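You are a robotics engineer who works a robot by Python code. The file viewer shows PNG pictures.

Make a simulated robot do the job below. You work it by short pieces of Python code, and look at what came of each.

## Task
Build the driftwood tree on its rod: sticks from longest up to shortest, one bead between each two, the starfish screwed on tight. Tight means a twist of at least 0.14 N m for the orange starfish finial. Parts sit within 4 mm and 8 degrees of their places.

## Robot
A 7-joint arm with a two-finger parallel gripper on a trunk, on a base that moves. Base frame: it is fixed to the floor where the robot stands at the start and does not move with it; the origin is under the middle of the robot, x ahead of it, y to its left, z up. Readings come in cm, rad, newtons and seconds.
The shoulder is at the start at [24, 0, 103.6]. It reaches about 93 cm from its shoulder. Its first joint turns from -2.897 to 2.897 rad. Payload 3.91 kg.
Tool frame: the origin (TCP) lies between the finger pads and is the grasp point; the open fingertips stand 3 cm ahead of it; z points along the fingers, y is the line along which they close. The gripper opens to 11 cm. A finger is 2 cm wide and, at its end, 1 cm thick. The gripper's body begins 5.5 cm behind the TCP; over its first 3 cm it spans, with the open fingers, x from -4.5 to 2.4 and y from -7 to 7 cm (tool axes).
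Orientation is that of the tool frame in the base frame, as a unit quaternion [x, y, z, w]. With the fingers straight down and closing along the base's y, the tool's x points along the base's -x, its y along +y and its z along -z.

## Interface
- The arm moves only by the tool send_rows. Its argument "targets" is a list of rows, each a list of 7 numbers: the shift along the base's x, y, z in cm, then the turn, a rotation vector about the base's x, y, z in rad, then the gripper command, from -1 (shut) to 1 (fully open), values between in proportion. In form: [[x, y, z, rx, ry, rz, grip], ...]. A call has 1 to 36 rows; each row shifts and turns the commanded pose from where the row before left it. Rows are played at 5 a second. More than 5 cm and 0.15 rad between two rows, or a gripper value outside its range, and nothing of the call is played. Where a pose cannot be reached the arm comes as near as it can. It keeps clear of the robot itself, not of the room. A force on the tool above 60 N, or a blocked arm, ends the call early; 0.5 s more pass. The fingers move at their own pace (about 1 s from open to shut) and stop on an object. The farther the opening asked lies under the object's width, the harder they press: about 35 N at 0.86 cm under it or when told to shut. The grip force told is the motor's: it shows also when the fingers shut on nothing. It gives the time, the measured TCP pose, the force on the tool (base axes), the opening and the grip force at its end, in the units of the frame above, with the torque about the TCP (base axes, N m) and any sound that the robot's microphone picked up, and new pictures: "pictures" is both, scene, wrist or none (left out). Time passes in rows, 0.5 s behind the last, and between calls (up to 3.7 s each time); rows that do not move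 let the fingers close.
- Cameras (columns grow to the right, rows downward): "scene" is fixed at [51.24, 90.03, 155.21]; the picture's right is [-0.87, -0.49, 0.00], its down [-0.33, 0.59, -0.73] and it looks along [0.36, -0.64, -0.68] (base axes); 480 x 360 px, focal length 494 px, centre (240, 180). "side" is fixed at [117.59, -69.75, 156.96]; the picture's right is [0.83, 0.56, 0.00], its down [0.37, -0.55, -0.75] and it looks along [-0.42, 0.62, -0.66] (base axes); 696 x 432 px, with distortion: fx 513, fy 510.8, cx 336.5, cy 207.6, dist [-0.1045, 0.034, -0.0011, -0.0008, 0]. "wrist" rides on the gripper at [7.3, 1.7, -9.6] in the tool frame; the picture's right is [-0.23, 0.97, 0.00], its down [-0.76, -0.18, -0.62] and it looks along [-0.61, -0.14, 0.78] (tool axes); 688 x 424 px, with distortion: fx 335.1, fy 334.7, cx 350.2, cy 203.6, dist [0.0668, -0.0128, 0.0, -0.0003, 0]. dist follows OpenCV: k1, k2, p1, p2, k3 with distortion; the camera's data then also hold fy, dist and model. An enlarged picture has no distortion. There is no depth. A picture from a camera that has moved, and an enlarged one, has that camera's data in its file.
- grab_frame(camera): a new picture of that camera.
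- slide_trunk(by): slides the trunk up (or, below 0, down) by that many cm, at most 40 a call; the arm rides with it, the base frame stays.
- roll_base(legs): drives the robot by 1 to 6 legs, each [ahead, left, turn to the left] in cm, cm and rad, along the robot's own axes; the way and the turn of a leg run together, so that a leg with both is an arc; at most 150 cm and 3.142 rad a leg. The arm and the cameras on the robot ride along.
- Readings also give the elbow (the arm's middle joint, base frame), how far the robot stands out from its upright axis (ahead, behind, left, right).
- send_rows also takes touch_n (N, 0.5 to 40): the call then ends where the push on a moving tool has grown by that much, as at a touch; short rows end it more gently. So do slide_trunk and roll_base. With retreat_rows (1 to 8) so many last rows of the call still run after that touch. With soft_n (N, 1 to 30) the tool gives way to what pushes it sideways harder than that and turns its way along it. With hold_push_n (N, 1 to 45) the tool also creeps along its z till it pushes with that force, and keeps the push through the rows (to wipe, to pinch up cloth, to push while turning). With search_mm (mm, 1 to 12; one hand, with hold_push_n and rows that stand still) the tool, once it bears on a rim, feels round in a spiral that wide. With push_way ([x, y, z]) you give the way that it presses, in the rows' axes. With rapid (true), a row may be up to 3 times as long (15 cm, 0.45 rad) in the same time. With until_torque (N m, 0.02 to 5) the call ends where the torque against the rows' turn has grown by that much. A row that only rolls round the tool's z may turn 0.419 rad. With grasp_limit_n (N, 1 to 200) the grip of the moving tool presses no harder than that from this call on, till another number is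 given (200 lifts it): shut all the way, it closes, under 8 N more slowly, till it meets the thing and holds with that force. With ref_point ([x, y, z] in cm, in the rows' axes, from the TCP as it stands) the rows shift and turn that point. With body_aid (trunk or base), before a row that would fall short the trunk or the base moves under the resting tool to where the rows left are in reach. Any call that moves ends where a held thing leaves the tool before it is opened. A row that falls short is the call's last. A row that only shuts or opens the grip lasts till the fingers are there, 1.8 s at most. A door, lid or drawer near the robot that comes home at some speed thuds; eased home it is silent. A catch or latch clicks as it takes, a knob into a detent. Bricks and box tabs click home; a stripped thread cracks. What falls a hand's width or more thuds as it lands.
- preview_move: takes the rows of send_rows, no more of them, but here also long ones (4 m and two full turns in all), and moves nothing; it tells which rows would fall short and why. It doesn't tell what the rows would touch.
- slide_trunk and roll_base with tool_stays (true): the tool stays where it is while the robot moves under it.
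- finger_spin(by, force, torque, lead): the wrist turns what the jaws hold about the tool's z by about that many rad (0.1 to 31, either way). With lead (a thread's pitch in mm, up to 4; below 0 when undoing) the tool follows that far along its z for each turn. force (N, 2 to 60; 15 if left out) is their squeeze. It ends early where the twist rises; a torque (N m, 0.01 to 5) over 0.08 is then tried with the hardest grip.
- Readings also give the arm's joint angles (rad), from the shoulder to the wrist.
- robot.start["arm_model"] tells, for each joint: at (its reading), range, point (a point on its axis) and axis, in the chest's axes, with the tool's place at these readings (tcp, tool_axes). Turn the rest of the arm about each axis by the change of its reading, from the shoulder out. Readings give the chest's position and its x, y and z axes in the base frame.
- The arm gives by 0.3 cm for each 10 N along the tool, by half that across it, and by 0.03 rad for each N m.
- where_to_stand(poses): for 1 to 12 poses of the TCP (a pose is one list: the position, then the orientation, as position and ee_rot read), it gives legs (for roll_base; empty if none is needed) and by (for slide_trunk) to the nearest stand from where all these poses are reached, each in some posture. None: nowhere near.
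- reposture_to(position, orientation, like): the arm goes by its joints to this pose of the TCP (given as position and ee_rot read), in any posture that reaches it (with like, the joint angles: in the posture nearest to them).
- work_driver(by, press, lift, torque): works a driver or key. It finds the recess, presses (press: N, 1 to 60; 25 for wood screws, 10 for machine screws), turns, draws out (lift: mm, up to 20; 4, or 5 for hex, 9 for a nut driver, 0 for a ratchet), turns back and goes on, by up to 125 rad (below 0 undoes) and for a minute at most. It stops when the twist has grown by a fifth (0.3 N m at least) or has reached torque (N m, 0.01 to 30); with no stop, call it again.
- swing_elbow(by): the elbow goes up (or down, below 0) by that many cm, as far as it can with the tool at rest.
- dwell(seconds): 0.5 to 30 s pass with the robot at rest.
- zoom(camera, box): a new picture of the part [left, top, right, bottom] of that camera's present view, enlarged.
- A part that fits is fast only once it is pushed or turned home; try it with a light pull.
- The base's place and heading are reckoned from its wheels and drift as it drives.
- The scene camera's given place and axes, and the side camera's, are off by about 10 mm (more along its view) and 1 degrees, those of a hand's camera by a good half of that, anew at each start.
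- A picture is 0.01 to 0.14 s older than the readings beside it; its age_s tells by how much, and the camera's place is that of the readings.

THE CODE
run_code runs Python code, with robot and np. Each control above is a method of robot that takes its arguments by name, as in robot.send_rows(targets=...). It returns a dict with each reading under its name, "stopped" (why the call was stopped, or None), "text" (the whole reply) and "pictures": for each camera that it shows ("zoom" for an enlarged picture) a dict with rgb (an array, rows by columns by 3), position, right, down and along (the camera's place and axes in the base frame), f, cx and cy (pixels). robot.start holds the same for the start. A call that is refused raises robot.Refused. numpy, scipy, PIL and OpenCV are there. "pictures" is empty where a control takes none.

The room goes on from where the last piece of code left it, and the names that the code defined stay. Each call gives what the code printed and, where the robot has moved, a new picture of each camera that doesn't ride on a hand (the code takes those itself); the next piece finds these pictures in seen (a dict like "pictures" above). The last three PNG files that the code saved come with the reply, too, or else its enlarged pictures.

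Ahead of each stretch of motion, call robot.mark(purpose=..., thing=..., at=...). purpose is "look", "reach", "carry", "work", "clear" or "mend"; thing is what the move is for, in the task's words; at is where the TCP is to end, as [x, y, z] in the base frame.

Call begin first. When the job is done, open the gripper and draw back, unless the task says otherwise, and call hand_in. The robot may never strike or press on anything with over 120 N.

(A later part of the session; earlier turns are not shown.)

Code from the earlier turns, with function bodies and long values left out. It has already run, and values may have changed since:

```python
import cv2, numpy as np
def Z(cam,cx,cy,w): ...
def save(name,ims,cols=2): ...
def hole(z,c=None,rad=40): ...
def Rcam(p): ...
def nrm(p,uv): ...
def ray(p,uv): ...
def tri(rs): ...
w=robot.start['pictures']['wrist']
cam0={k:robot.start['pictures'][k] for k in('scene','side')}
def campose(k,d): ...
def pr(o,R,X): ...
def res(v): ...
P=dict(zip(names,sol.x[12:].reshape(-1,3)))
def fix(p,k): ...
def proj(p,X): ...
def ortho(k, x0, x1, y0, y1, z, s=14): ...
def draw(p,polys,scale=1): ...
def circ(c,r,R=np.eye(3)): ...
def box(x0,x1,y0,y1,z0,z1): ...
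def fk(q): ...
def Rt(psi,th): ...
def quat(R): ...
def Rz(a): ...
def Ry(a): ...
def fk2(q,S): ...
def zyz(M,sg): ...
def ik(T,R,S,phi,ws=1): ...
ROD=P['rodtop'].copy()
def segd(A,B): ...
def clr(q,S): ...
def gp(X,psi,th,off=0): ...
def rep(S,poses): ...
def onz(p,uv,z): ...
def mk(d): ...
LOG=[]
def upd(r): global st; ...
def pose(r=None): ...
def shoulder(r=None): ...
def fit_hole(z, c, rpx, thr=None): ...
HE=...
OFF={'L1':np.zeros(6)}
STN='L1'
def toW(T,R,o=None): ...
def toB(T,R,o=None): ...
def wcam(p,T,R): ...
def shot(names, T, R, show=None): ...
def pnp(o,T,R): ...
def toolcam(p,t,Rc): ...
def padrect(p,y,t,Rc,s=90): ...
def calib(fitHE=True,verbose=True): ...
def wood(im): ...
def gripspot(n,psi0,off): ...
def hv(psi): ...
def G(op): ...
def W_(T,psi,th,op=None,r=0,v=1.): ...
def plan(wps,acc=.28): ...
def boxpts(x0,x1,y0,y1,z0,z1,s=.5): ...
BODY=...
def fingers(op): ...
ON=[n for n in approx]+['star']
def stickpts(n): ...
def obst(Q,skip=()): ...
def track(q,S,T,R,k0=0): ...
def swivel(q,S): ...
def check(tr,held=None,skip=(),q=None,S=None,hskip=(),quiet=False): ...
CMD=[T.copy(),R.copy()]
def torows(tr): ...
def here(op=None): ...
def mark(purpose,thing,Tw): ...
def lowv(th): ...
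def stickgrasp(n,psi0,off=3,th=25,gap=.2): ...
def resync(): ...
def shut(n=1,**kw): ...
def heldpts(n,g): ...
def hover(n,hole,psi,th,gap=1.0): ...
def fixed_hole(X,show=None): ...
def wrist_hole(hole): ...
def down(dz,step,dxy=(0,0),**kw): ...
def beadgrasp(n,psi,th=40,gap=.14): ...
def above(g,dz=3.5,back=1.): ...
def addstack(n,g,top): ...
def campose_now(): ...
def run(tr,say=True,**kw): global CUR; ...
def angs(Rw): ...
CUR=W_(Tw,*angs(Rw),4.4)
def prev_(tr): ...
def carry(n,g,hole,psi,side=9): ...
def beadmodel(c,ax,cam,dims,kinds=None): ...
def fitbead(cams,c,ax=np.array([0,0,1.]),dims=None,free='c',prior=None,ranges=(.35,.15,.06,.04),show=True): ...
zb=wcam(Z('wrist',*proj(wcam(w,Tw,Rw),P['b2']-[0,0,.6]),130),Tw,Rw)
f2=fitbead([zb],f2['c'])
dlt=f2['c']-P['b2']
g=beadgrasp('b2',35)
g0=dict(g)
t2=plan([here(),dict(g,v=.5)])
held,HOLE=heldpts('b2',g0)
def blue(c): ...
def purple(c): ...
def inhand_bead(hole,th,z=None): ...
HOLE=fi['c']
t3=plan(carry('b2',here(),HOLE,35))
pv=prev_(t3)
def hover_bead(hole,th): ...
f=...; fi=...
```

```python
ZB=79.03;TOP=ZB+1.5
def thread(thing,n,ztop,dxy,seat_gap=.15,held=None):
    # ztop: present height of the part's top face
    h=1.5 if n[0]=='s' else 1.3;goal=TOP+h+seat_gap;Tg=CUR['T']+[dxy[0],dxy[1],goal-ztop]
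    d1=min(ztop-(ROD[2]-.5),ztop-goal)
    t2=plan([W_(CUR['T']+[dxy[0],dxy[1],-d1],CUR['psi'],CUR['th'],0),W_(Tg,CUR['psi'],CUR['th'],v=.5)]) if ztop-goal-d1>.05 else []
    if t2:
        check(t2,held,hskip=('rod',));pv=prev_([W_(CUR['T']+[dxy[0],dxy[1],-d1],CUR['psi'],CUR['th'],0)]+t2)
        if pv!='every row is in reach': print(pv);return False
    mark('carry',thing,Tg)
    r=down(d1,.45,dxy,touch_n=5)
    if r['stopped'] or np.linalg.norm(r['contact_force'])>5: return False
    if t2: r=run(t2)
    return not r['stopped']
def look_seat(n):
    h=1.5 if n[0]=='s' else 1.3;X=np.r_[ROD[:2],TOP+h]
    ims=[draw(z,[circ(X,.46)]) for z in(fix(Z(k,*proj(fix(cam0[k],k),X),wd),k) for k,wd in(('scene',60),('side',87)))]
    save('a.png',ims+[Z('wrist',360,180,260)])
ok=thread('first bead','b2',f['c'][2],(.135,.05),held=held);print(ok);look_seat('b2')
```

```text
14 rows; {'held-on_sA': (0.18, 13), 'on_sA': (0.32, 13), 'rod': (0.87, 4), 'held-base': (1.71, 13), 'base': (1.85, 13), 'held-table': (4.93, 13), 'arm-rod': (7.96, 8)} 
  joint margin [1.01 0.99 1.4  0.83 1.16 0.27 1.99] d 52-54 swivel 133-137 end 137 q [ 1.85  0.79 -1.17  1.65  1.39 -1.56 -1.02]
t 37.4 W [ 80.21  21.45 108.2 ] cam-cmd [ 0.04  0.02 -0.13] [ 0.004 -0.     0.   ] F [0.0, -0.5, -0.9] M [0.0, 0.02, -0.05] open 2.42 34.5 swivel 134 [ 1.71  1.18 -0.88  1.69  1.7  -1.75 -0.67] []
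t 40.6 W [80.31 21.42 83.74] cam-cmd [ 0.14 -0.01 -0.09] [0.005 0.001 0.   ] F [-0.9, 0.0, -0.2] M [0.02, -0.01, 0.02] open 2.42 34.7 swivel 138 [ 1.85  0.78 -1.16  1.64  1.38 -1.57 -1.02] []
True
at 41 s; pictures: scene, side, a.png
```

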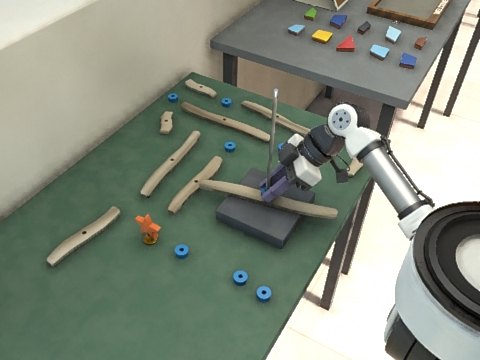

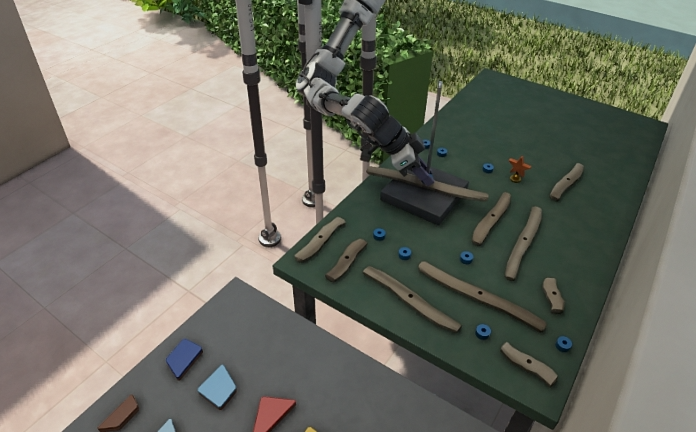

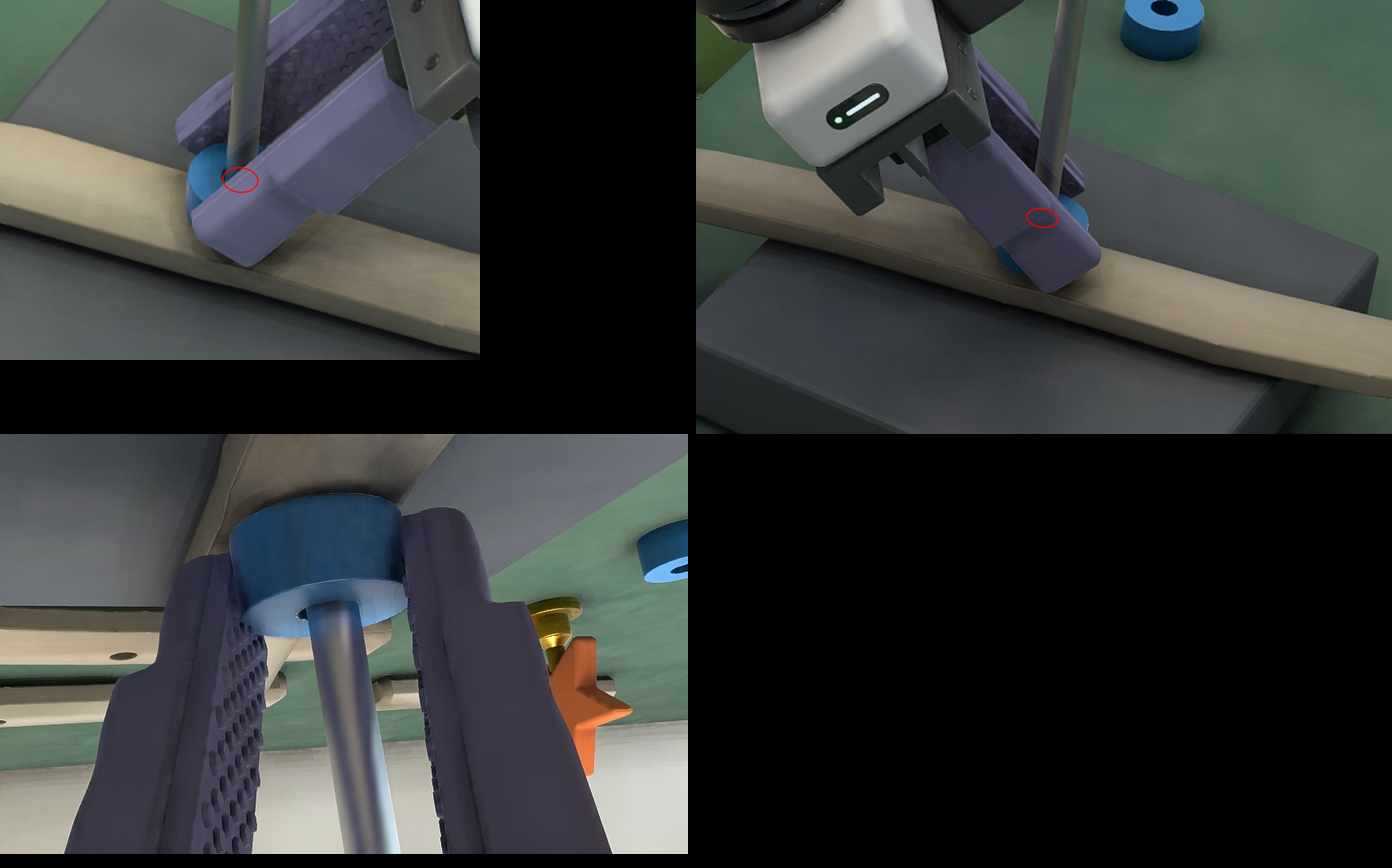

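```python
addstack('b2',g,TOP+1.3);TOP+=1.3
tr=[here(4.4)]+plan([here(4.4),W_(CUR['T']+[0,0,3.5]-4*hv(35),35,40,r=3),W_([73,19,93],25,35)]);check(tr,skip=('b2',));pv=prev_(tr);print(pv)
def drive(name,legs,thing):
    global STN
    robot.mark(purpose='reach',thing=thing,at=[round(float(x),1) for x in CMD[0]+[legs[0][0],legs[0][1],0]])
    b0=np.array(st['robot x, y, heading']);r=upd(robot.roll_base(legs=legs));b1=np.array(r['robot x, y, heading'])
    Q=Rz(b1[2]-b0[2]);Tn=np.r_[b1[:2],0]+Q@(CMD[0]-np.r_[b0[:2],0]);Tc,Rc,_=campose_now()
    print(r['stopped'],b1,'pred-cam',(Tn-Tc).round(2),'pred-read',(Tn-pose()[0]).round(2))
    CMD[:]=[Tn,Q@CMD[1]];OFF[name]=OFF[STN].copy();STN=name;resync();CUR['psi']+=np.degrees(b1[2]-b0[2]);return r
if pv=='every row is in reach':
    mark('clear','first bead',tr[-1]['T']);run(tr)
    r=drive('R1',[[-3,-58,0]],'second stick');print(r['text'])
    o=shot(ON[:-1],*CMD,'b.png');print(list(o));calib()
```

```text
9 rows; {'on_sA': (0.51, 0), 'rod': (0.87, 0), 'base': (1.85, 0), 'arm-rod': (7.96, 0)} 
  joint margin [0.88 1.28 1.41 0.72 1.43 0.29 1.98] d 49-54 swivel 137-138 end 137 q [ 1.98  0.89 -1.08  1.84  1.42 -1.71 -0.77]
every row is in reach
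t 43.3 W [72.84 19.05 92.99] cam-cmd [-0.16  0.05 -0.01] [ 0.006 -0.003 -0.002] F [-0.1, 0.4, 0.0] M [-0.02, 0.03, 0.0] open 4.42 0.0 swivel 137 [ 2.    0.88 -1.08  1.84  1.42 -1.7  -0.77] []
None [1.823e+01 7.900e-01 2.000e-03] pred-cam [0.44 0.08 0.22] pred-read [0.3  0.05 0.12]
clock: 48.2
position: [70.32, -39.79, 92.93]
ee_rot: [-0.201, 0.931, 0.068, 0.298]
contact_force: [0.6, 0.3, 0.1]
ft_torque: [0.01, 0.0, -0.01]
opening: 4.42
gripper_force: 0.0
joint angles: [1.993, 0.885, -1.084, 1.841, 1.424, -1.705, -0.768]
elbow: [33.05, -26.51, 92.97]
trunk travel left (down, up): [-65.8, 2.5]
robot x, y, heading: [18.23, 0.79, 0.002]
stands out: [55.7, 34.0, 34.0, 51.3]
chest position: [32.2, 0.96, 114.3]
chest axes: [[1.0, 0.0003, -0.0005], [-0.0003, 1.0, 0.0], [0.0005, 0.0, 1.0]]
['sC', 'sE', 'sF', 'b5']
cost 16.7 HE [ 7.24  1.49 -9.16] [ 0.0002 -0.0038  0.0042] R1 [-9.550e-01  1.679e-01 -6.660e-02  7.000e-04 -0.000e+00  1.700e-03] last shot err [-0.0011  0.0002 -0.0121  0.0049 -0.0032  0.0002]
at 48 s; pictures: scene, side, b.png
```

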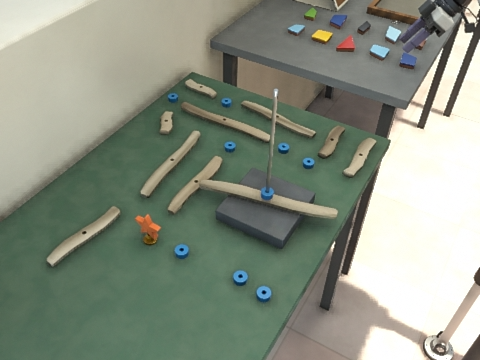

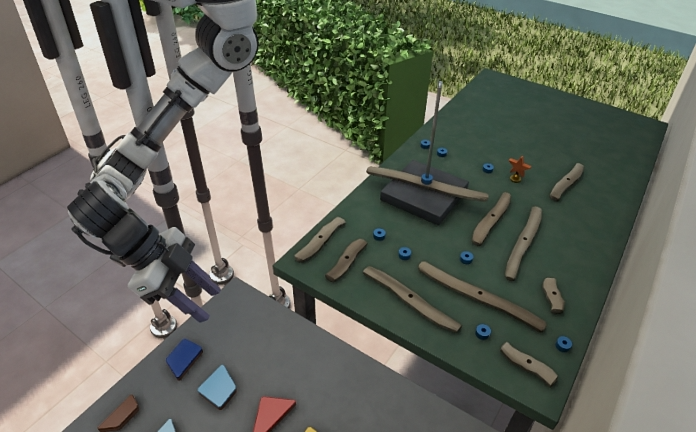

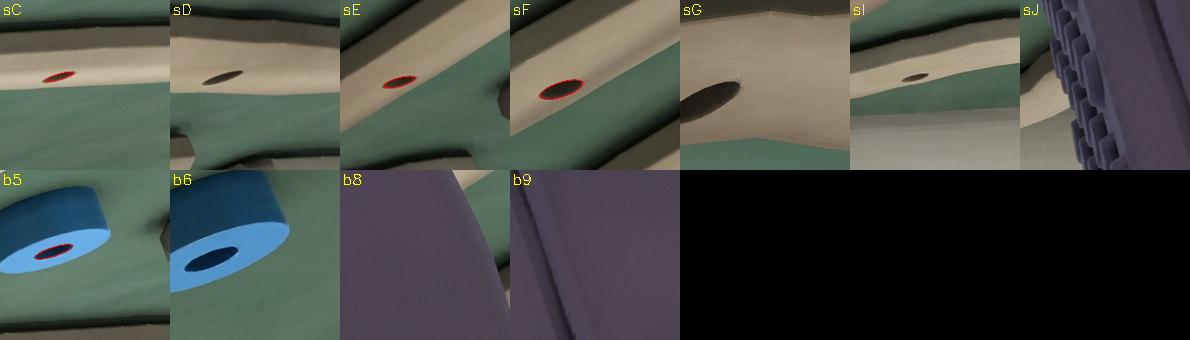

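```python
OKAY='every row is in reach'
def fullsync():
    Tw,Rw=toW(*CMD);CUR['T']=Tw;CUR['psi'],CUR['th']=angs(Rw)
def cycle_plan(n,g,via,rpsi,cvia=None,dz=None):
    pre=above(g,dz or (4.5 if n[0]=='s' else 3.5));held,hole=heldpts(n,g)
    t1=plan([here()]+via+[pre]);t2=plan([pre,dict(g,v=.5)]);cw=carry(n,g,hole,rpsi)
    if cvia: cw=cw[:1]+cvia(g,cw[-1])+cw[-2:]
    t3=plan(cw);h=1.5 if n[0]=='s' else 1.3
    t4=plan([t3[-1],W_(t3[-1]['T']-[0,0,ROD[2]+1-TOP-.15],rpsi,g['th'],v=.5)])
    q,b1,_=check(t1+t2,skip=(n,));q,b2,_=check(t3,held,skip=(n,),q=q);q,b3,_=check(t4,held,skip=(n,),hskip=('rod',),q=q)
    pv=prev_(t1+t2+t3+t4) if sum(np.linalg.norm(np.diff([p['T'] for p in t1+t2+t3+t4],axis=0),axis=1))<390 else 'long';print(pv)
    return t1,pv==OKAY and min(b['arm-rod'][0] for b in(b1,b2,b3))>2
def grab(n,g,t1,thing):
    global HOLE,held
    mark('reach',thing,g['T']);r=run(t1)
    if r['stopped'] or np.linalg.norm(LOG[-1]['cam'][0]-CMD[0])>.7: print('not there');return False
    o=shot([k for k in ON if k!='star' and np.linalg.norm(P[k]-CUR['T'])<32],*CMD);print(list(o));v=calib();e=v[-6:-3] if o else np.zeros(3);resync()
    if n[0]=='b':
        Tw,Rw=toW(*CMD);zb=wcam(Z('wrist',*proj(wcam(w,Tw,Rw),P[n]-[0,0,.6]),130),Tw,Rw)
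        f2=fitbead([zb],P[n]-e,ranges=(.4,.25,.15,.06,.04));print('bead fit',(f2['c']-P[n]).round(3),f2['n'],round(f2['rms'],2))
        if f2['n'][0]<150 or f2['rms']>.9 or np.linalg.norm(f2['c']-P[n]+e)>.3: save('a.png',f2['ims']);return False
        e=-(f2['c']-P[n])*[.7,.7,1]-e*[.3,.3,0]
    elif n not in o: print('hole not seen');return False
    if np.linalg.norm(e)>.5: print('large',e);return False
    g2=dict(g,T=g['T']-e);r=run(plan([here(),dict(g2,v=.5)])+[dict(g2,op=0)])
    held,HOLE=heldpts(n,g);ON.remove(n)
    return not r['stopped'] and 2.1<r['opening']<3.6
def inhand_stick(hole,th):
    rw,im,e=wrist_hole(hole)
    if rw is None: print('no hole');return hole,im
    up=Rt(0,th).T@[0,0,1.];X=rw[0]+rw[1]*((hole-rw[0])@up)/(rw[1]@up)
    print('in hand',X.round(3),'off(h,l,up)',(Rt(0,th)@(X-hole)).round(3),'ellipse',e['ax'].round(1),round(e['ang'],1),round(e['err'],2));return X,im
def lift(n,thing,rpsi,cvia=None):
    global HOLE
    if n[0]=='b':
        fi=inhand_bead(HOLE,CUR['th']);im=fi['ims'][0]
        if fi['n'][0]<120 or np.linalg.norm(fi['c']-HOLE)>.5: save('a.png',[im]);return False
        HOLE=fi['c']
    else: HOLE,im=inhand_stick(HOLE,CUR['th'])
    cw=carry(n,here(),HOLE,rpsi)
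    if cvia: cw=cw[:1]+cvia(here(),cw[-1])+cw[-2:]
    t3=plan(cw);q,best,jm=check(t3,held,quiet=True);pv=prev_(t3)
    if pv!=OKAY or best['held-rod'][0]<.7: print(pv,best);return False
    mark('carry',thing,t3[-1]['T']);r=run(t3);return not r['stopped']
def hover_stick(n):
    Tw,Rw=toW(*CMD);h2,im=inhand_stick(HOLE,CUR['th']);Xr=Tw+Rw@h2;rs,tl,ok=fixed_hole(Xr)
    if len(rs)==2: X,e=tri(rs)
    elif len(rs)==1: X=rs[0][0]+rs[0][1]*((Xr-rs[0][0])@rs[0][1]);e=None
    else: X,e=Xr,None
    print('fixed cams',ok,'top-rod',(X-ROD).round(3),e and np.round(e,3),'| by reckoning',(Xr-ROD).round(3))
    save('a.png',tl+[im,robot.grab_frame(camera='wrist')['pictures']['wrist']]);return X
fullsync()
g=stickgrasp('sE',0);print(g)
t1,ok=cycle_plan('sE',g,[W_([97,-5,90],4,26,g['op'],r=12)],5)
if ok: ok=grab('sE',g,t1,'second stick')
if ok: ok=lift('sE','second stick',5)
if ok: X=hover_stick('sE')
```

```text
{'T': array([101.10615838,  -0.37127496,  79.15154162]), 'psi': np.float64(1.0), 'th': 25, 'op': np.float64(5.966942185211202), 'r': 0, 'v': 1.0}
22 rows; {'table': (0.2, 21), 'b5': (3.0, 21), 'sF': (3.64, 21), 'arm-rod': (18.46, 16)} 
  joint margin [0.88 1.25 1.24 0.45 1.45 0.31 2.26] d 41-54 swivel 129-136 end 129 q [ 0.88  0.86 -1.33  1.66  0.62 -1.44  0.57]
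18 rows; {'held-table': (0.58, 0), 'table': (0.78, 0), 'held-rod': (1.64, 17), 'rod': (2.66, 17), 'held-b6': (2.97, 0), 'held-b9': (3.01, 0), 'held-sI': (3.2, 1), 'b5': (4.62, 0), 'arm-rod': (13.66, 17)} 
  joint margin [ 1.98  0.82  1.24  0.31  1.62 -0.33  1.51] d 37-54 swivel 124-129 end 124 q [ 0.26  1.29 -0.9   2.25  1.2  -2.32  1.49]
14 rows; {'held-on_b2': (0.39, 13), 'on_b2': (1.41, 13), 'held-on_sA': (1.42, 13), 'on_sA': (1.62, 13), 'rod': (1.65, 5), 'held-base': (2.95, 13), 'base': (3.15, 13), 'arm-rod': (6.07, 11)} 
  joint margin [ 2.22  0.89  0.92  0.21  1.68 -0.3   1.52] d 34-37 swivel 123-124 end 123 q [ 0.64  0.94 -1.64  2.31  0.58 -1.87  1.36]
every row is in reach
t 52.0 W [99.53 -0.47 83.51] cam-cmd [-0.57 -0.08 -0.14] [ 0.002 -0.009 -0.001] F [-0.4, -0.7, 1.1] M [-0.02, 0.02, 0.02] open 5.92 0.1 swivel 131 [ 0.9   0.87 -1.28  1.77  0.64 -1.54  0.58] []
['sE', 'b9']
cost 19.6 HE [ 7.26  1.5  -9.18] [ 0.0004 -0.0041  0.0053] R1 [-1.0295e+00  2.8930e-01 -5.1300e-02  8.0000e-04 -1.0000e-03  4.8000e-03] last shot err [ 0.019   0.0427  0.066   0.0002 -0.0039  0.0009]
t 54.1 W [100.63  -0.6   79.1 ] cam-cmd [-0.45 -0.18  0.02] [ 0.004 -0.003 -0.007] F [-1.1, 0.4, 3.9] M [-0.05, 0.01, -0.01] open 2.71 35.2 swivel 131 [ 0.9   0.83 -1.32  1.68  0.6  -1.45  0.56] []
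in hand [-2.744 -0.106  3.309] off(h,l,up) [ 0.084 -0.133  0.   ] ellipse [ 49.  116.6] 83.2 0.4
t 58.2 W [ 76.71  21.79 111.42] cam-cmd [-0.56 -0.06  0.09] [ 0.005 -0.005 -0.006] F [0.8, 0.0, -0.4] M [0.05, 0.04, 0.01] open 2.69 34.6 swivel 85 [ 0.57  1.82 -1.2   2.27  1.56 -1.72  1.64] []
in hand [-2.771 -0.107  3.322] off(h,l,up) [ 0.03  -0.001  0.   ] ellipse [ 50.1 116.9] 83.0 0.25
fixed cams [np.True_, np.True_] top-rod [0.085 0.043 2.588] [0.016 0.016] | by reckoning [3.0e-02 1.0e-03 2.5e+00]
at 58 s; pictures: scene, side, a.png
```

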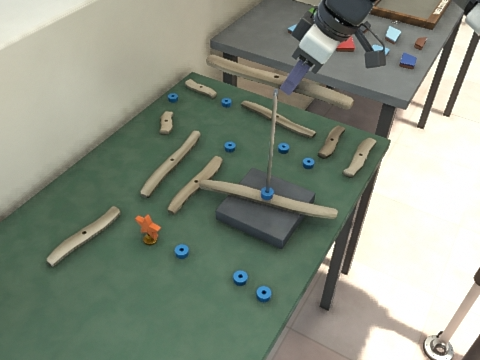

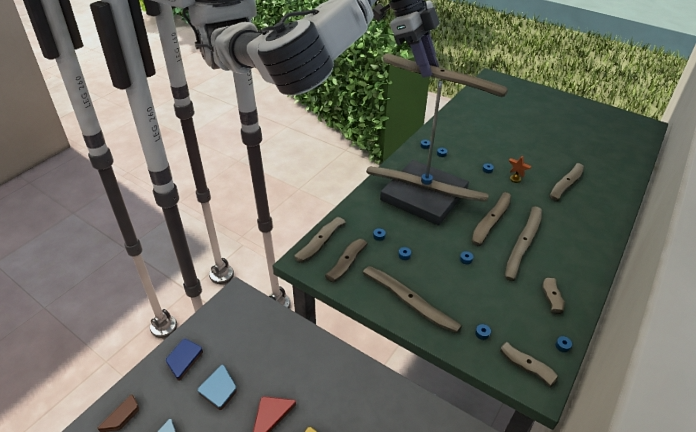

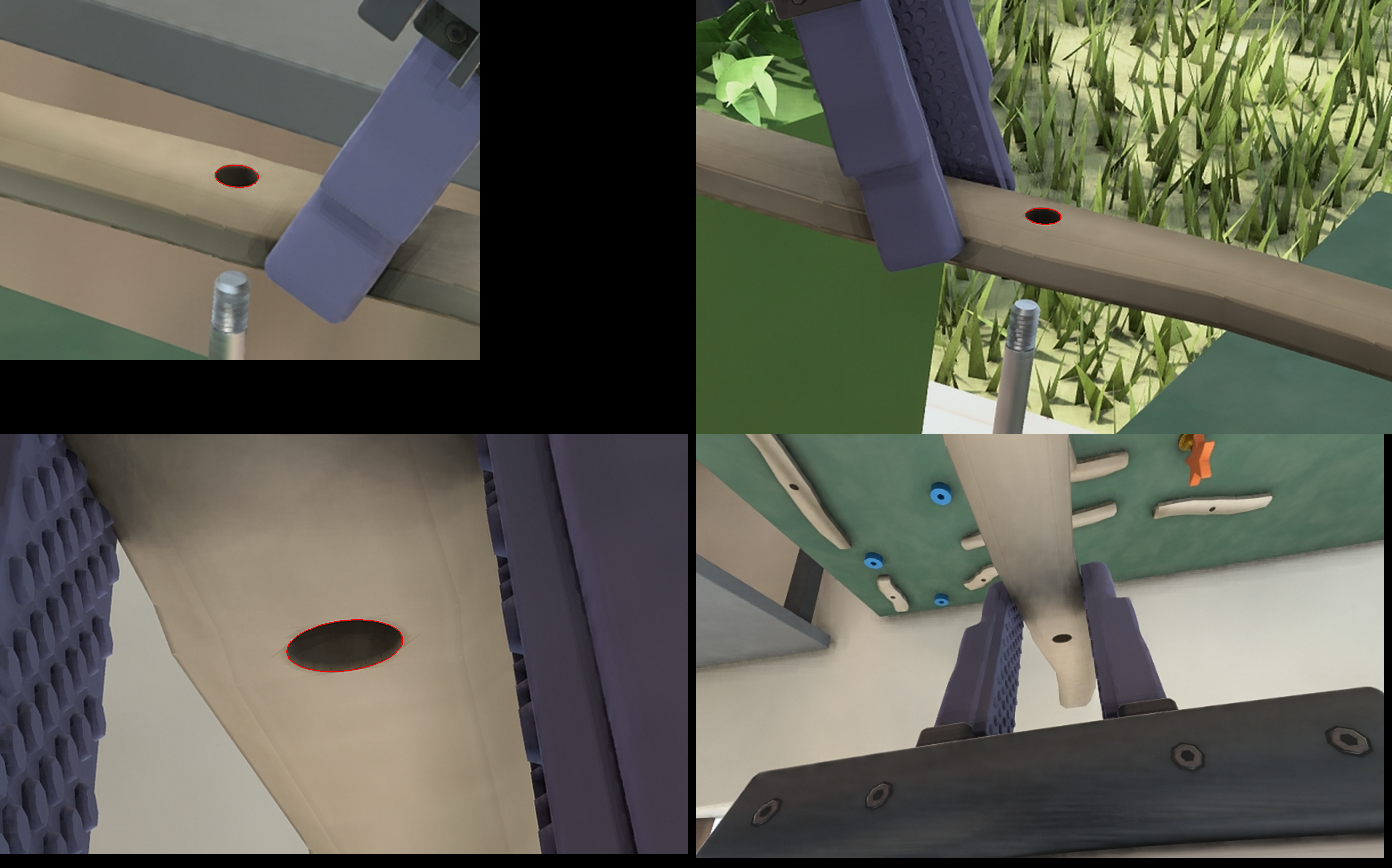

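```python
ok=thread('second stick','sE',X[2],ROD[:2]-X[:2],held=held);print(ok);look_seat('sE')
def scan(n,psis,op=4.2):
    for psi in psis:
        g=beadgrasp(n,psi);g['op']=op;d=obst(g['T']+np.vstack([BODY,fingers(op)])@Rt(psi,40).T,(n,));d.pop('table')
        k=sorted(d,key=d.get)[:2];print(n,psi,{a:round(float(d[a]),2) for a in k},'d %.1f'%np.linalg.norm(g['T']-20.5*Rt(psi,40)[:,2]-toW(shoulder(),np.eye(3))[0]))
scan('b7',(-30,-15,0,15,30,45,60));scan('b6',(0,20,40))
```

```text
13 rows; {'held-on_b2': (0.34, 12), 'held-on_sA': (1.33, 12), 'on_b2': (1.41, 12), 'on_sA': (1.53, 12), 'rod': (1.81, 0), 'held-base': (2.86, 12), 'base': (3.06, 12), 'held-sD': (4.99, 12), 'arm-rod': (6.21, 12)} 
  joint margin [2.3  0.38 0.69 0.2  1.38 0.33 1.2 ] d 34-36 swivel 85-85 end 85 q [ 0.52  1.53 -1.88  2.31  0.9  -1.47  1.8 ]
t 60.0 W [ 76.73  21.6  108.12] cam-cmd [-0.46 -0.21 -0.12] [ 0.003 -0.006 -0.005] F [1.7, 0.7, -1.5] M [0.02, 0.02, 0.02] open 2.69 35.8 swivel 85 [ 0.57  1.79 -1.27  2.31  1.49 -1.68  1.67] []
t 63.0 W [76.63 21.71 85.05] cam-cmd [-0.55 -0.1  -0.18] [ 0.002 -0.007 -0.009] F [-0.3, -2.3, 0.2] M [-0.12, -0.03, -0.09] open 2.69 34.8 swivel 85 [ 0.52  1.52 -1.89  2.32  0.87 -1.48  1.83] []
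True
b7 -30 {'sG': 0.92, 'base': 2.72} d 33.7
b7 -15 {'sG': 0.87, 'base': 3.15} d 31.7
b7 0 {'sG': 0.59, 'sH': 3.54} d 30.8
b7 15 {'sG': 0.59, 'sH': 2.81} d 31.2
b7 30 {'sG': 1.22, 'sH': 2.32} d 32.6
b7 45 {'sG': 1.79, 'sH': 2.32} d 35.0
b7 60 {'sG': 2.26, 'sH': 2.6} d 38.0
b6 0 {'sH': 2.9, 'sF': 3.6} d 36.9
b6 20 {'sG': 2.65, 'sH': 3.1} d 37.9
b6 40 {'sG': 2.31, 'b7': 2.62} d 40.8
at 63 s; pictures: scene, side, a.png
```

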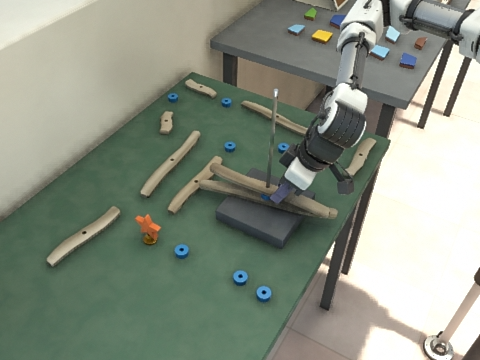

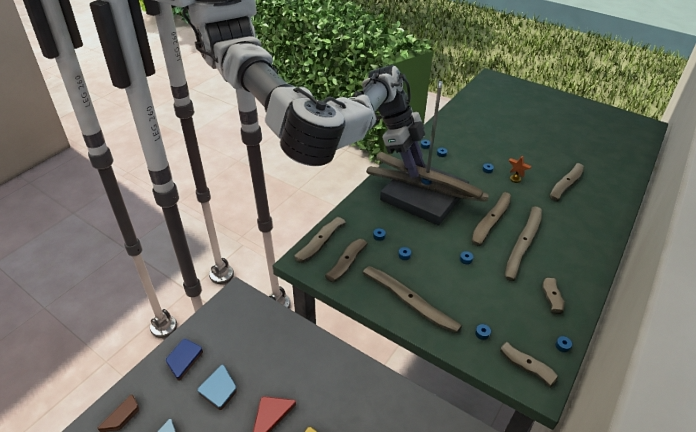

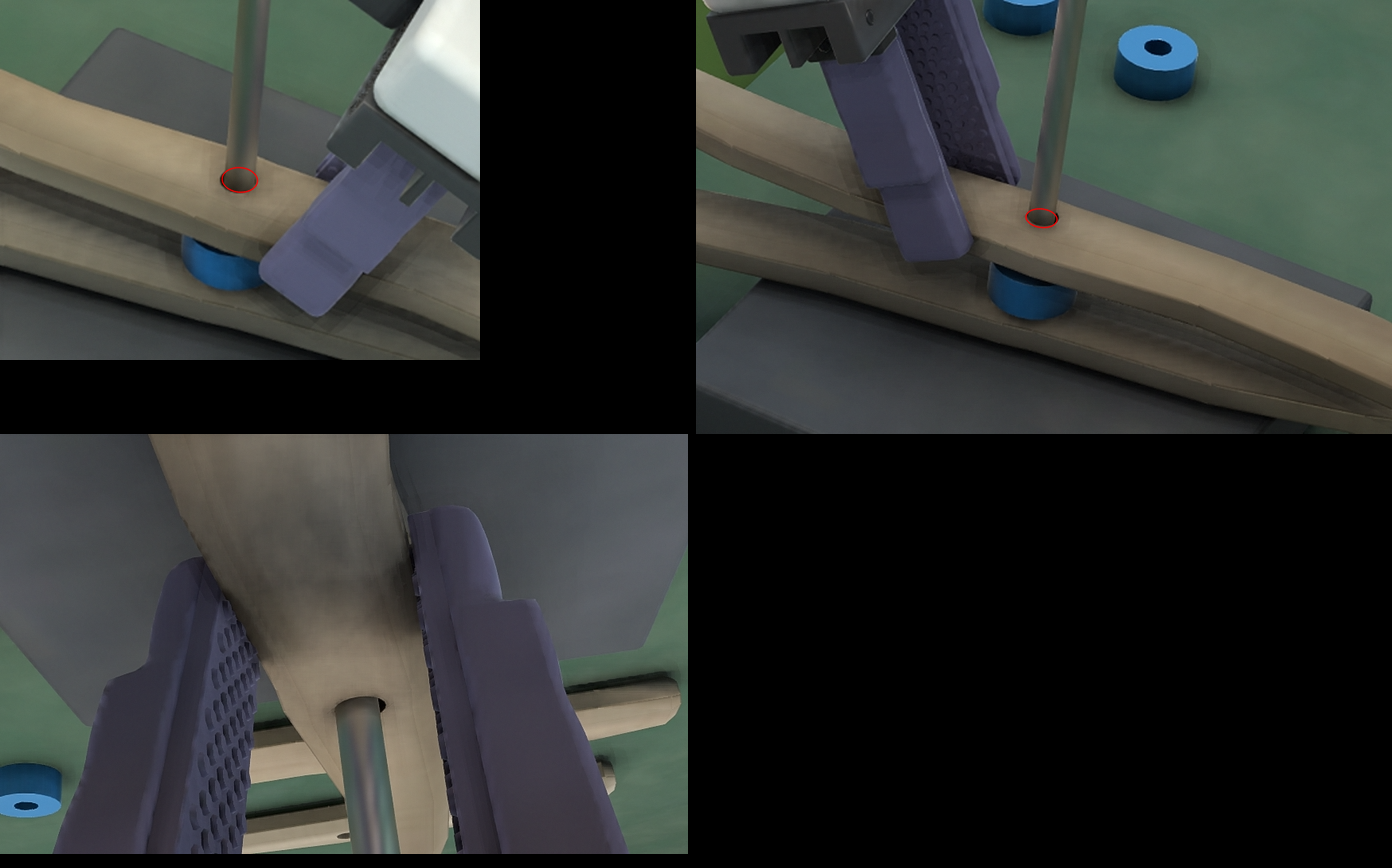

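```python
gS=g
def release(n,g,thing,op=4.4):
    global TOP
    h=1.5 if n[0]=='s' else 1.3
    mark('clear',thing,CUR['T']);run([here(op)],say=False);addstack(n,g,TOP+h);TOP+=h
def retreat(up=5,back=2,r=4): return W_(CUR['T']+[0,0,up]-back*hv(CUR['psi']),CUR['psi'],CUR['th'],r=r)
def grab(n,g,t1,thing):
    global HOLE,held
    d0=LOG[-1]['cam'][0]-CMD[0] if 'cam' in LOG[-1] else campose_now()[0]-CMD[0]
    mark('reach',thing,g['T']);r=run(t1)
    if r['stopped'] or 'short' in r['text'] or np.linalg.norm(LOG[-1]['cam'][0]-CMD[0]-d0)>.8: print('not there');return False
    return grab2(n,g)
def grab2(n,g):
    global HOLE,held
    o=shot([k for k in ON if k!='star' and np.linalg.norm(P[k]-CUR['T'])<32],*CMD);print(list(o));v=calib();e=v[-6:-3] if o else np.zeros(3);resync()
    if n[0]=='b':
        Tw,Rw=toW(*CMD);zb=wcam(Z('wrist',*proj(wcam(w,Tw,Rw),P[n]-[0,0,.6]),130),Tw,Rw)
        f2=fitbead([zb],P[n]-e,ranges=(.4,.25,.15,.06,.04));print('bead fit',(f2['c']-P[n]).round(3),f2['n'],round(f2['rms'],2))
        if f2['n'][0]<150 or f2['rms']>.9 or np.linalg.norm(f2['c']-P[n]+e)>.35: save('a.png',f2['ims']);return False
        e=-(f2['c']-P[n])*[.6,.6,.8]+e*[.4,.4,.2]
    elif n not in o: print('hole not seen');return False
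    if np.linalg.norm(e)>.5: print('large',e);return False
    g2=dict(g,T=g['T']-e);r=run(plan([here(),dict(g2,v=.5)])+[dict(g2,op=0)])
    held,HOLE=heldpts(n,g);ON.remove(n)
    return not r['stopped'] and 2.1<r['opening']<3.6
release('sE',gS,'second stick')
g=beadgrasp('b7',35,gap=.17)
t1,ok=cycle_plan('b7',g,[retreat(5,1.5),W_([78.5,6,89],27,33,r=7)],5)
if ok: ok=grab('b7',g,t1,'second bead')
if ok: ok=lift('b7','second bead',5)
if ok: f,fi,ims,ax=hover_bead(HOLE,40);save('a.png',ims)
```

```text
17 rows; {'table': (0.17, 16), 'on_sE': (0.42, 0), 'sG': (1.44, 16), 'rod': (1.99, 0), 'on_sA': (2.11, 0), 'on_b2': (2.29, 0), 'sH': (2.35, 16), 'b6': (3.23, 16), 'base': (3.62, 0), 'arm-rod': (6.38, 0)} 
  joint margin [1.48 0.47 0.33 0.03 1.88 0.51 1.2 ] d 28-35 swivel 74-85 end 77 q [ 1.35  1.53 -2.24  2.38  0.42 -0.64  0.95]
17 rows; {'held-table': (0.58, 0), 'table': (0.75, 0), 'held-rod': (1.38, 16), 'rod': (1.51, 16), 'sG': (1.8, 0), 'held-sG': (2.92, 0), 'sH': (2.93, 0), 'b6': (3.86, 0), 'arm-rod': (18.11, 16)} 
  joint margin [ 1.51 -0.15  0.34 -0.06  1.31  0.77  1.24] d 25-35 swivel 52-76 end 52 q [ 0.7   2.31 -1.43  2.34  1.47 -1.2   1.76]
14 rows; {'held-on_sE': (0.15, 13), 'on_sE': (0.32, 13), 'rod': (0.94, 6), 'held-on_b2': (1.65, 13), 'on_b2': (1.82, 13), 'held-on_sA': (2.92, 13), 'on_sA': (3.09, 13), 'held-base': (4.45, 13), 'base': (4.62, 13), 'arm-rod': (7.74, 13)} 
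  joint margin [ 2.17 -0.14  0.42  0.16  1.41  0.74  0.78] d 32-34 swivel 52-58 end 58 q [ 0.31  1.91 -2.15  2.34  0.72 -1.27  2.22]
would fall short: row 11, 12, 13, 14, 15, 16, 17, 18, 19, 20 (row 11: joint 4 at its end (1 is at the shoulder); short by 2.2 cm and 0.017 rad; another posture of the arm reaches the last pose; with body_aid the robot looks for a place from which the rows are in reach)
at 64 s; pictures: scene, side
```

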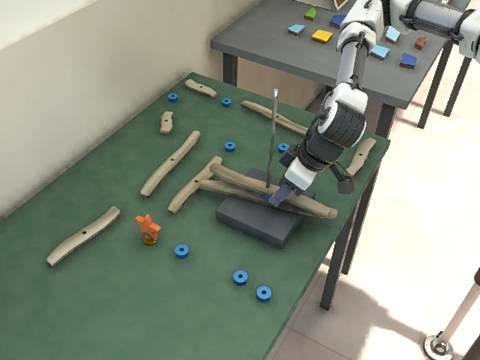

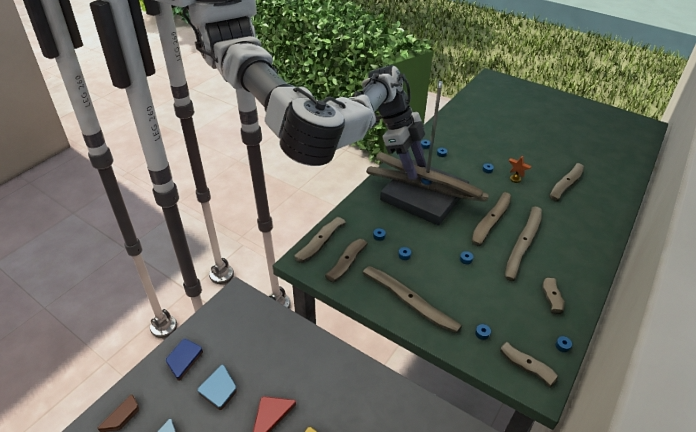

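```python
g=beadgrasp('b7',65,gap=.17)
t1,ok=cycle_plan('b7',g,[dict(retreat(5,1.5),psi=10),W_([78.5,5,89],48,33,r=8)],58)
if ok: ok=grab('b7',g,t1,'second bead')
if ok: ok=lift('b7','second bead',58)
if ok: f,fi,ims,ax=hover_bead(HOLE,40);save('a.png',ims)
```

```text
19 rows; {'table': (0.17, 18), 'on_sE': (0.41, 0), 'rod': (2.0, 0), 'on_sA': (2.15, 0), 'on_b2': (2.3, 0), 'sG': (2.53, 18), 'sH': (2.8, 18), 'b6': (3.18, 18), 'base': (3.66, 0), 'sF': (4.31, 18), 'arm-rod': (6.4, 0)} 
  joint margin [ 1.61  0.05 -0.02  0.05  1.33  0.54  1.21] d 29-39 swivel 30-85 end 39 q [ 0.97  1.95 -2.51  2.2   1.53  0.1  -0.19]
17 rows; {'held-table': (0.56, 0), 'table': (0.73, 0), 'held-rod': (1.38, 16), 'rod': (1.51, 16), 'sG': (2.62, 0), 'held-sG': (2.92, 0), 'sH': (3.35, 0), 'b6': (4.06, 0), 'sF': (4.87, 0), 'arm-rod': (18.11, 16)} 
  joint margin [ 1.9  -1.03 -0.    0.16  1.36  1.3   1.44] d 32-39 swivel -2-38 end 4 q [ 0.52  3.05 -2.34  2.3   1.05  0.45  1.5 ]
14 rows; {'held-on_sE': (0.15, 13), 'on_sE': (0.32, 13), 'rod': (0.94, 6), 'held-on_b2': (1.66, 13), 'on_b2': (1.82, 13), 'held-on_sA': (2.92, 13), 'on_sA': (3.09, 13), 'held-base': (4.45, 13), 'base': (4.62, 13), 'arm-rod': (8.03, 11)} 
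  joint margin [ 2.21 -0.87 -0.21  0.19  0.34  1.53  1.53] d 34-36 swivel 5-24 end 16 q [ 0.09  2.34 -2.78  2.31  2.52  0.48 -0.27]
would fall short: row 12, 14, 15, 16, 17, 18, 19, 20, 21, 22, 23, 24, 25 (row 12: the arm would meet the robot's body; short by 1.0 cm and 0.0 rad; another posture of the arm reaches the last pose; with body_aid the robot looks for a place from which the rows are in reach)
at 64 s; pictures: scene, side
```

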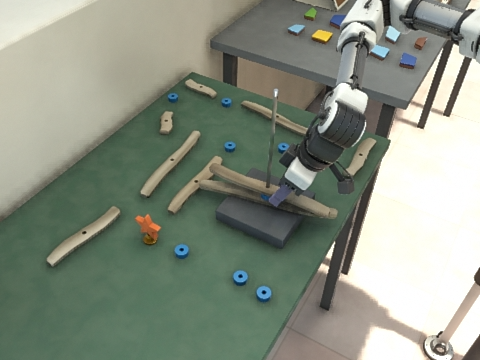

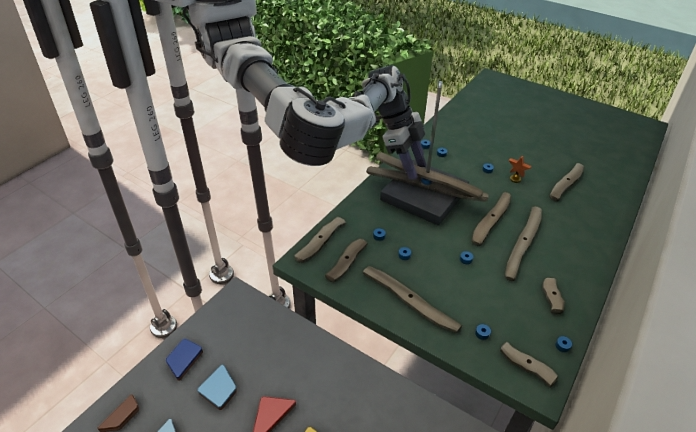

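```python
def cv1(g,h): return [W_(g['T']+[0,1,8],g['psi'],g['th'],r=6),W_(h['T']+[0,-7,-1],h['psi'],h['th'],r=6),W_(h['T']+[0,-4,3.5],h['psi'],h['th'],r=3)]
for psi,rp in((-30,-15),(-20,-20)):
    g=beadgrasp('b7',psi,gap=.17);g['op']=4.2
    t1,ok=cycle_plan('b7',g,[dict(retreat(5,1.5),psi=3),W_([78,7,89],psi*.8,34,4.2,r=8)],rp,cv1)
g=beadgrasp('b6',0,gap=.17)
t1,ok=cycle_plan('b6',g,[dict(retreat(5,1.5),psi=5),W_([81,7,90],2,34,r=8)],0)
```

```text
17 rows; {'table': (0.17, 16), 'on_sE': (0.43, 0), 'sG': (0.92, 16), 'rod': (1.98, 0), 'on_sA': (2.08, 0), 'on_b2': (2.27, 0), 'base': (2.74, 16), 'sH': (4.29, 16), 'b6': (4.78, 16), 'arm-rod': (6.37, 0)} 
  joint margin [2.04 0.57 0.36 0.08 1.87 0.28 0.7 ] d 30-35 swivel 80-86 end 80 q [ 0.8   1.48 -2.21  2.37  0.49 -1.67  2.3 ]
17 rows; {'held-table': (0.58, 0), 'table': (0.75, 0), 'held-rod': (1.38, 16), 'rod': (1.51, 16), 'sG': (1.76, 0), 'held-sG': (2.99, 0), 'on_sA': (3.17, 0), 'base': (3.27, 0), 'sH': (4.86, 0), 'b6': (4.87, 0), 'arm-rod': (10.46, 5)} 
  joint margin [2.06 0.28 0.37 0.06 1.49 0.08 0.7 ] d 29-39 swivel 80-83 end 80 q [ 0.42  1.86 -1.33  2.23  1.32 -1.91  2.  ]
14 rows; {'held-on_sE': (0.15, 13), 'on_sE': (0.32, 13), 'rod': (0.94, 6), 'held-on_b2': (1.65, 13), 'on_b2': (1.82, 13), 'held-on_sA': (2.92, 13), 'on_sA': (3.09, 13), 'held-base': (4.45, 13), 'base': (4.62, 13), 'arm-rod': (6.05, 13)} 
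  joint margin [2.44 0.31 0.63 0.27 1.55 0.1  0.76] d 36-38 swivel 80-80 end 80 q [ 0.33  1.59 -1.94  2.24  0.8  -1.71  2.25]
every row is in reach
16 rows; {'table': (0.17, 15), 'on_sE': (0.44, 0), 'sG': (1.09, 15), 'rod': (2.0, 0), 'on_sA': (2.14, 0), 'on_b2': (2.32, 0), 'base': (2.98, 15), 'sH': (4.3, 15), 'arm-rod': (6.38, 0)} 
  joint margin [1.97 0.56 0.32 0.05 1.88 0.4  0.85] d 29-35 swivel 79-85 end 79 q [ 0.87  1.5  -2.25  2.41  0.37 -1.56  2.15]
17 rows; {'held-table': (0.58, 0), 'table': (0.75, 0), 'held-rod': (1.38, 16), 'rod': (1.51, 16), 'sG': (1.9, 0), 'held-sG': (2.99, 0), 'base': (3.46, 0), 'sH': (4.88, 0), 'arm-rod': (11.25, 5)} 
  joint margin [1.98 0.28 0.33 0.02 1.48 0.02 0.85] d 28-40 swivel 79-83 end 81 q [ 0.38  1.86 -1.34  2.19  1.33 -1.97  2.07]
14 rows; {'held-on_sE': (0.15, 13), 'on_sE': (0.32, 13), 'rod': (0.94, 6), 'held-on_b2': (1.65, 13), 'on_b2': (1.82, 13), 'held-on_sA': (2.92, 13), 'on_sA': (3.09, 13), 'held-base': (4.45, 13), 'base': (4.62, 13), 'arm-rod': (5.42, 13)} 
  joint margin [2.48 0.32 0.64 0.3  1.54 0.04 0.69] d 37-39 swivel 80-81 end 80 q [ 0.3   1.58 -1.93  2.2   0.84 -1.76  2.31]
every row is in reach
17 rows; {'table': (0.17, 16), 'on_sE': (0.43, 0), 'rod': (1.82, 4), 'on_sA': (2.14, 0), 'on_b2': (2.32, 0), 'sH': (2.93, 16), 'sF': (3.51, 16), 'base': (3.66, 0), 'b7': (3.99, 16), 'sG': (4.19, 16), 'arm-rod': (6.39, 0)} 
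  joint margin [1.75 0.52 0.41 0.09 1.88 0.5  1.2 ] d 30-37 swivel 78-85 end 79 q [ 1.09  1.49 -2.16  2.27  0.35 -1.11  1.62]
17 rows; {'held-table': (0.57, 0), 'table': (0.74, 0), 'held-rod': (1.38, 16), 'rod': (1.51, 16), 'sH': (3.49, 0), 'b7': (4.35, 0), 'sF': (4.46, 0), 'sG': (4.53, 0), 'arm-rod': (13.79, 5)} 
  joint margin [1.76 0.05 0.42 0.09 1.4  0.51 1.19] d 30-37 swivel 65-79 end 65 q [ 0.61  2.11 -1.38  2.31  1.4  -1.48  1.82]
14 rows; {'held-on_sE': (0.15, 13), 'on_sE': (0.32, 13), 'rod': (0.94, 6), 'held-on_b2': (1.65, 13), 'on_b2': (1.82, 13), 'held-on_sA': (2.92, 13), 'on_sA': (3.09, 13), 'held-base': (4.45, 13), 'base': (4.62, 13), 'arm-rod': (7.44, 13)} 
  joint margin [2.26 0.06 0.5  0.18 1.48 0.53 0.82] d 33-35 swivel 64-67 end 67 q [ 0.35  1.78 -2.06  2.32  0.74 -1.42  2.18]
every row is in reach
at 64 s; pictures: scene, side
```

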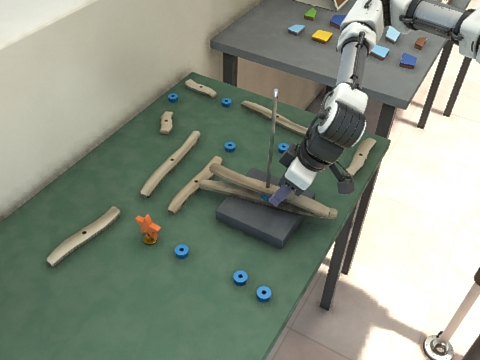

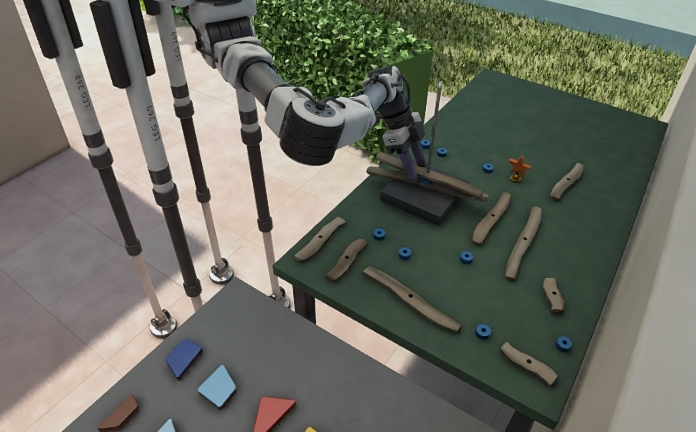

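```python
def cv1(g,h): return [W_(g['T']+[1.5,1.5,8],g['psi'],g['th'],r=6),W_(h['T']+[1,-7,-1],h['psi'],h['th'],r=6),W_(h['T']+[0,-4,3.5],h['psi'],h['th'],r=3)]
g=beadgrasp('b7',-30,gap=.17);g['op']=4.1
t1,ok=cycle_plan('b7',g,[dict(retreat(5,1.5),psi=3),W_([79,7,89],-25,34,4.1,r=8)],-10,cv1)
if ok: ok=grab('b7',g,t1,'second bead')
if ok: ok=lift('b7','second bead',-10,cv1)
if ok: f,fi,ims,ax=hover_bead(HOLE,40);save('a.png',ims)
```

```text
17 rows; {'table': (0.17, 16), 'on_sE': (0.43, 0), 'sG': (0.97, 16), 'rod': (1.99, 0), 'on_sA': (2.1, 0), 'on_b2': (2.29, 0), 'base': (2.74, 16), 'sH': (4.29, 16), 'b6': (4.78, 16), 'arm-rod': (6.37, 0)} 
  joint margin [2.05 0.57 0.36 0.1  1.87 0.28 0.7 ] d 30-35 swivel 80-86 end 80 q [ 0.8   1.48 -2.21  2.37  0.49 -1.67  2.3 ]
17 rows; {'held-table': (0.56, 0), 'table': (0.73, 0), 'held-rod': (1.38, 16), 'rod': (1.51, 16), 'sG': (1.83, 0), 'held-sG': (3.06, 0), 'on_sA': (3.14, 0), 'base': (3.24, 0), 'b6': (4.8, 0), 'sH': (4.85, 0), 'held-b6': (4.99, 1), 'arm-rod': (9.33, 4)} 
  joint margin [2.07 0.25 0.37 0.08 1.48 0.16 0.7 ] d 30-38 swivel 79-82 end 79 q [ 0.47  1.89 -1.33  2.26  1.32 -1.83  1.93]
14 rows; {'held-on_sE': (0.15, 13), 'on_sE': (0.32, 13), 'rod': (0.94, 6), 'held-on_b2': (1.65, 13), 'on_b2': (1.82, 13), 'held-on_sA': (2.92, 13), 'on_sA': (3.09, 13), 'held-base': (4.45, 13), 'base': (4.62, 13), 'arm-rod': (6.63, 13)} 
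  joint margin [2.4  0.28 0.61 0.24 1.55 0.19 0.81] d 35-37 swivel 78-79 end 78 q [ 0.35  1.61 -1.96  2.27  0.76 -1.65  2.19]
every row is in reach
t 67.3 W [76.75  4.6  82.23] cam-cmd [-0.51 -0.05 -0.19] [ 0.003 -0.002 -0.006] F [-0.7, 0.0, 0.6] M [0.0, 0.01, -0.02] open 4.09 0.1 swivel 81 [ 0.81  1.52 -2.15  2.45  0.55 -1.73  2.32] []
['sF', 'sG', 'b5', 'b7']
cost 23.6 HE [ 7.3   1.52 -9.17] [ 0.0004 -0.0049  0.0042] R1 [-0.7922  0.3019 -0.1063  0.0011 -0.0009  0.0024] last shot err [ 3.880e-02  9.800e-03 -1.038e-01  1.000e-04 -9.000e-04 -2.700e-03]
bead fit [-0.024 -0.017  0.098] [252] 0.45
t 69.1 W [77.67  4.06 78.94] cam-cmd [-0.43 -0.07 -0.08] [ 0.002 -0.003 -0.001] F [0.8, -0.1, 0.3] M [0.02, 0.01, 0.02] open 2.57 34.5 swivel 79 [ 0.8   1.5  -2.22  2.39  0.48 -1.68  2.33] []
in hand [ 0.221 -0.026  2.192] off(h,l,up) [-0.011 -0.026 -0.011] axis [ 0.004 -0.003  1.   ] [191] 0.74
t 72.8 W [ 79.58  22.42 110.89] cam-cmd [-0.36  0.09 -0.23] [ 0.004 -0.007 -0.003] F [-1.0, 1.4, -0.7] M [0.01, 0.01, 0.01] open 2.57 34.3 swivel 75 [ 0.48  1.94 -1.35  2.28  1.35 -1.78  1.96] []
in hand [ 0.235 -0.018  2.16 ] off(h,l,up) [-0.031  0.009  0.015] axis [ 0.012 -0.001  1.   ] [201] 0.61
fixed cams: top-rod [0.11  0.193 2.302] bottom-rod [0.095 0.196 1.002] [52, 101] 0.33 | by reckoning [-0.029  0.014  2.315]
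at 73 s; pictures: scene, side, a.png
```

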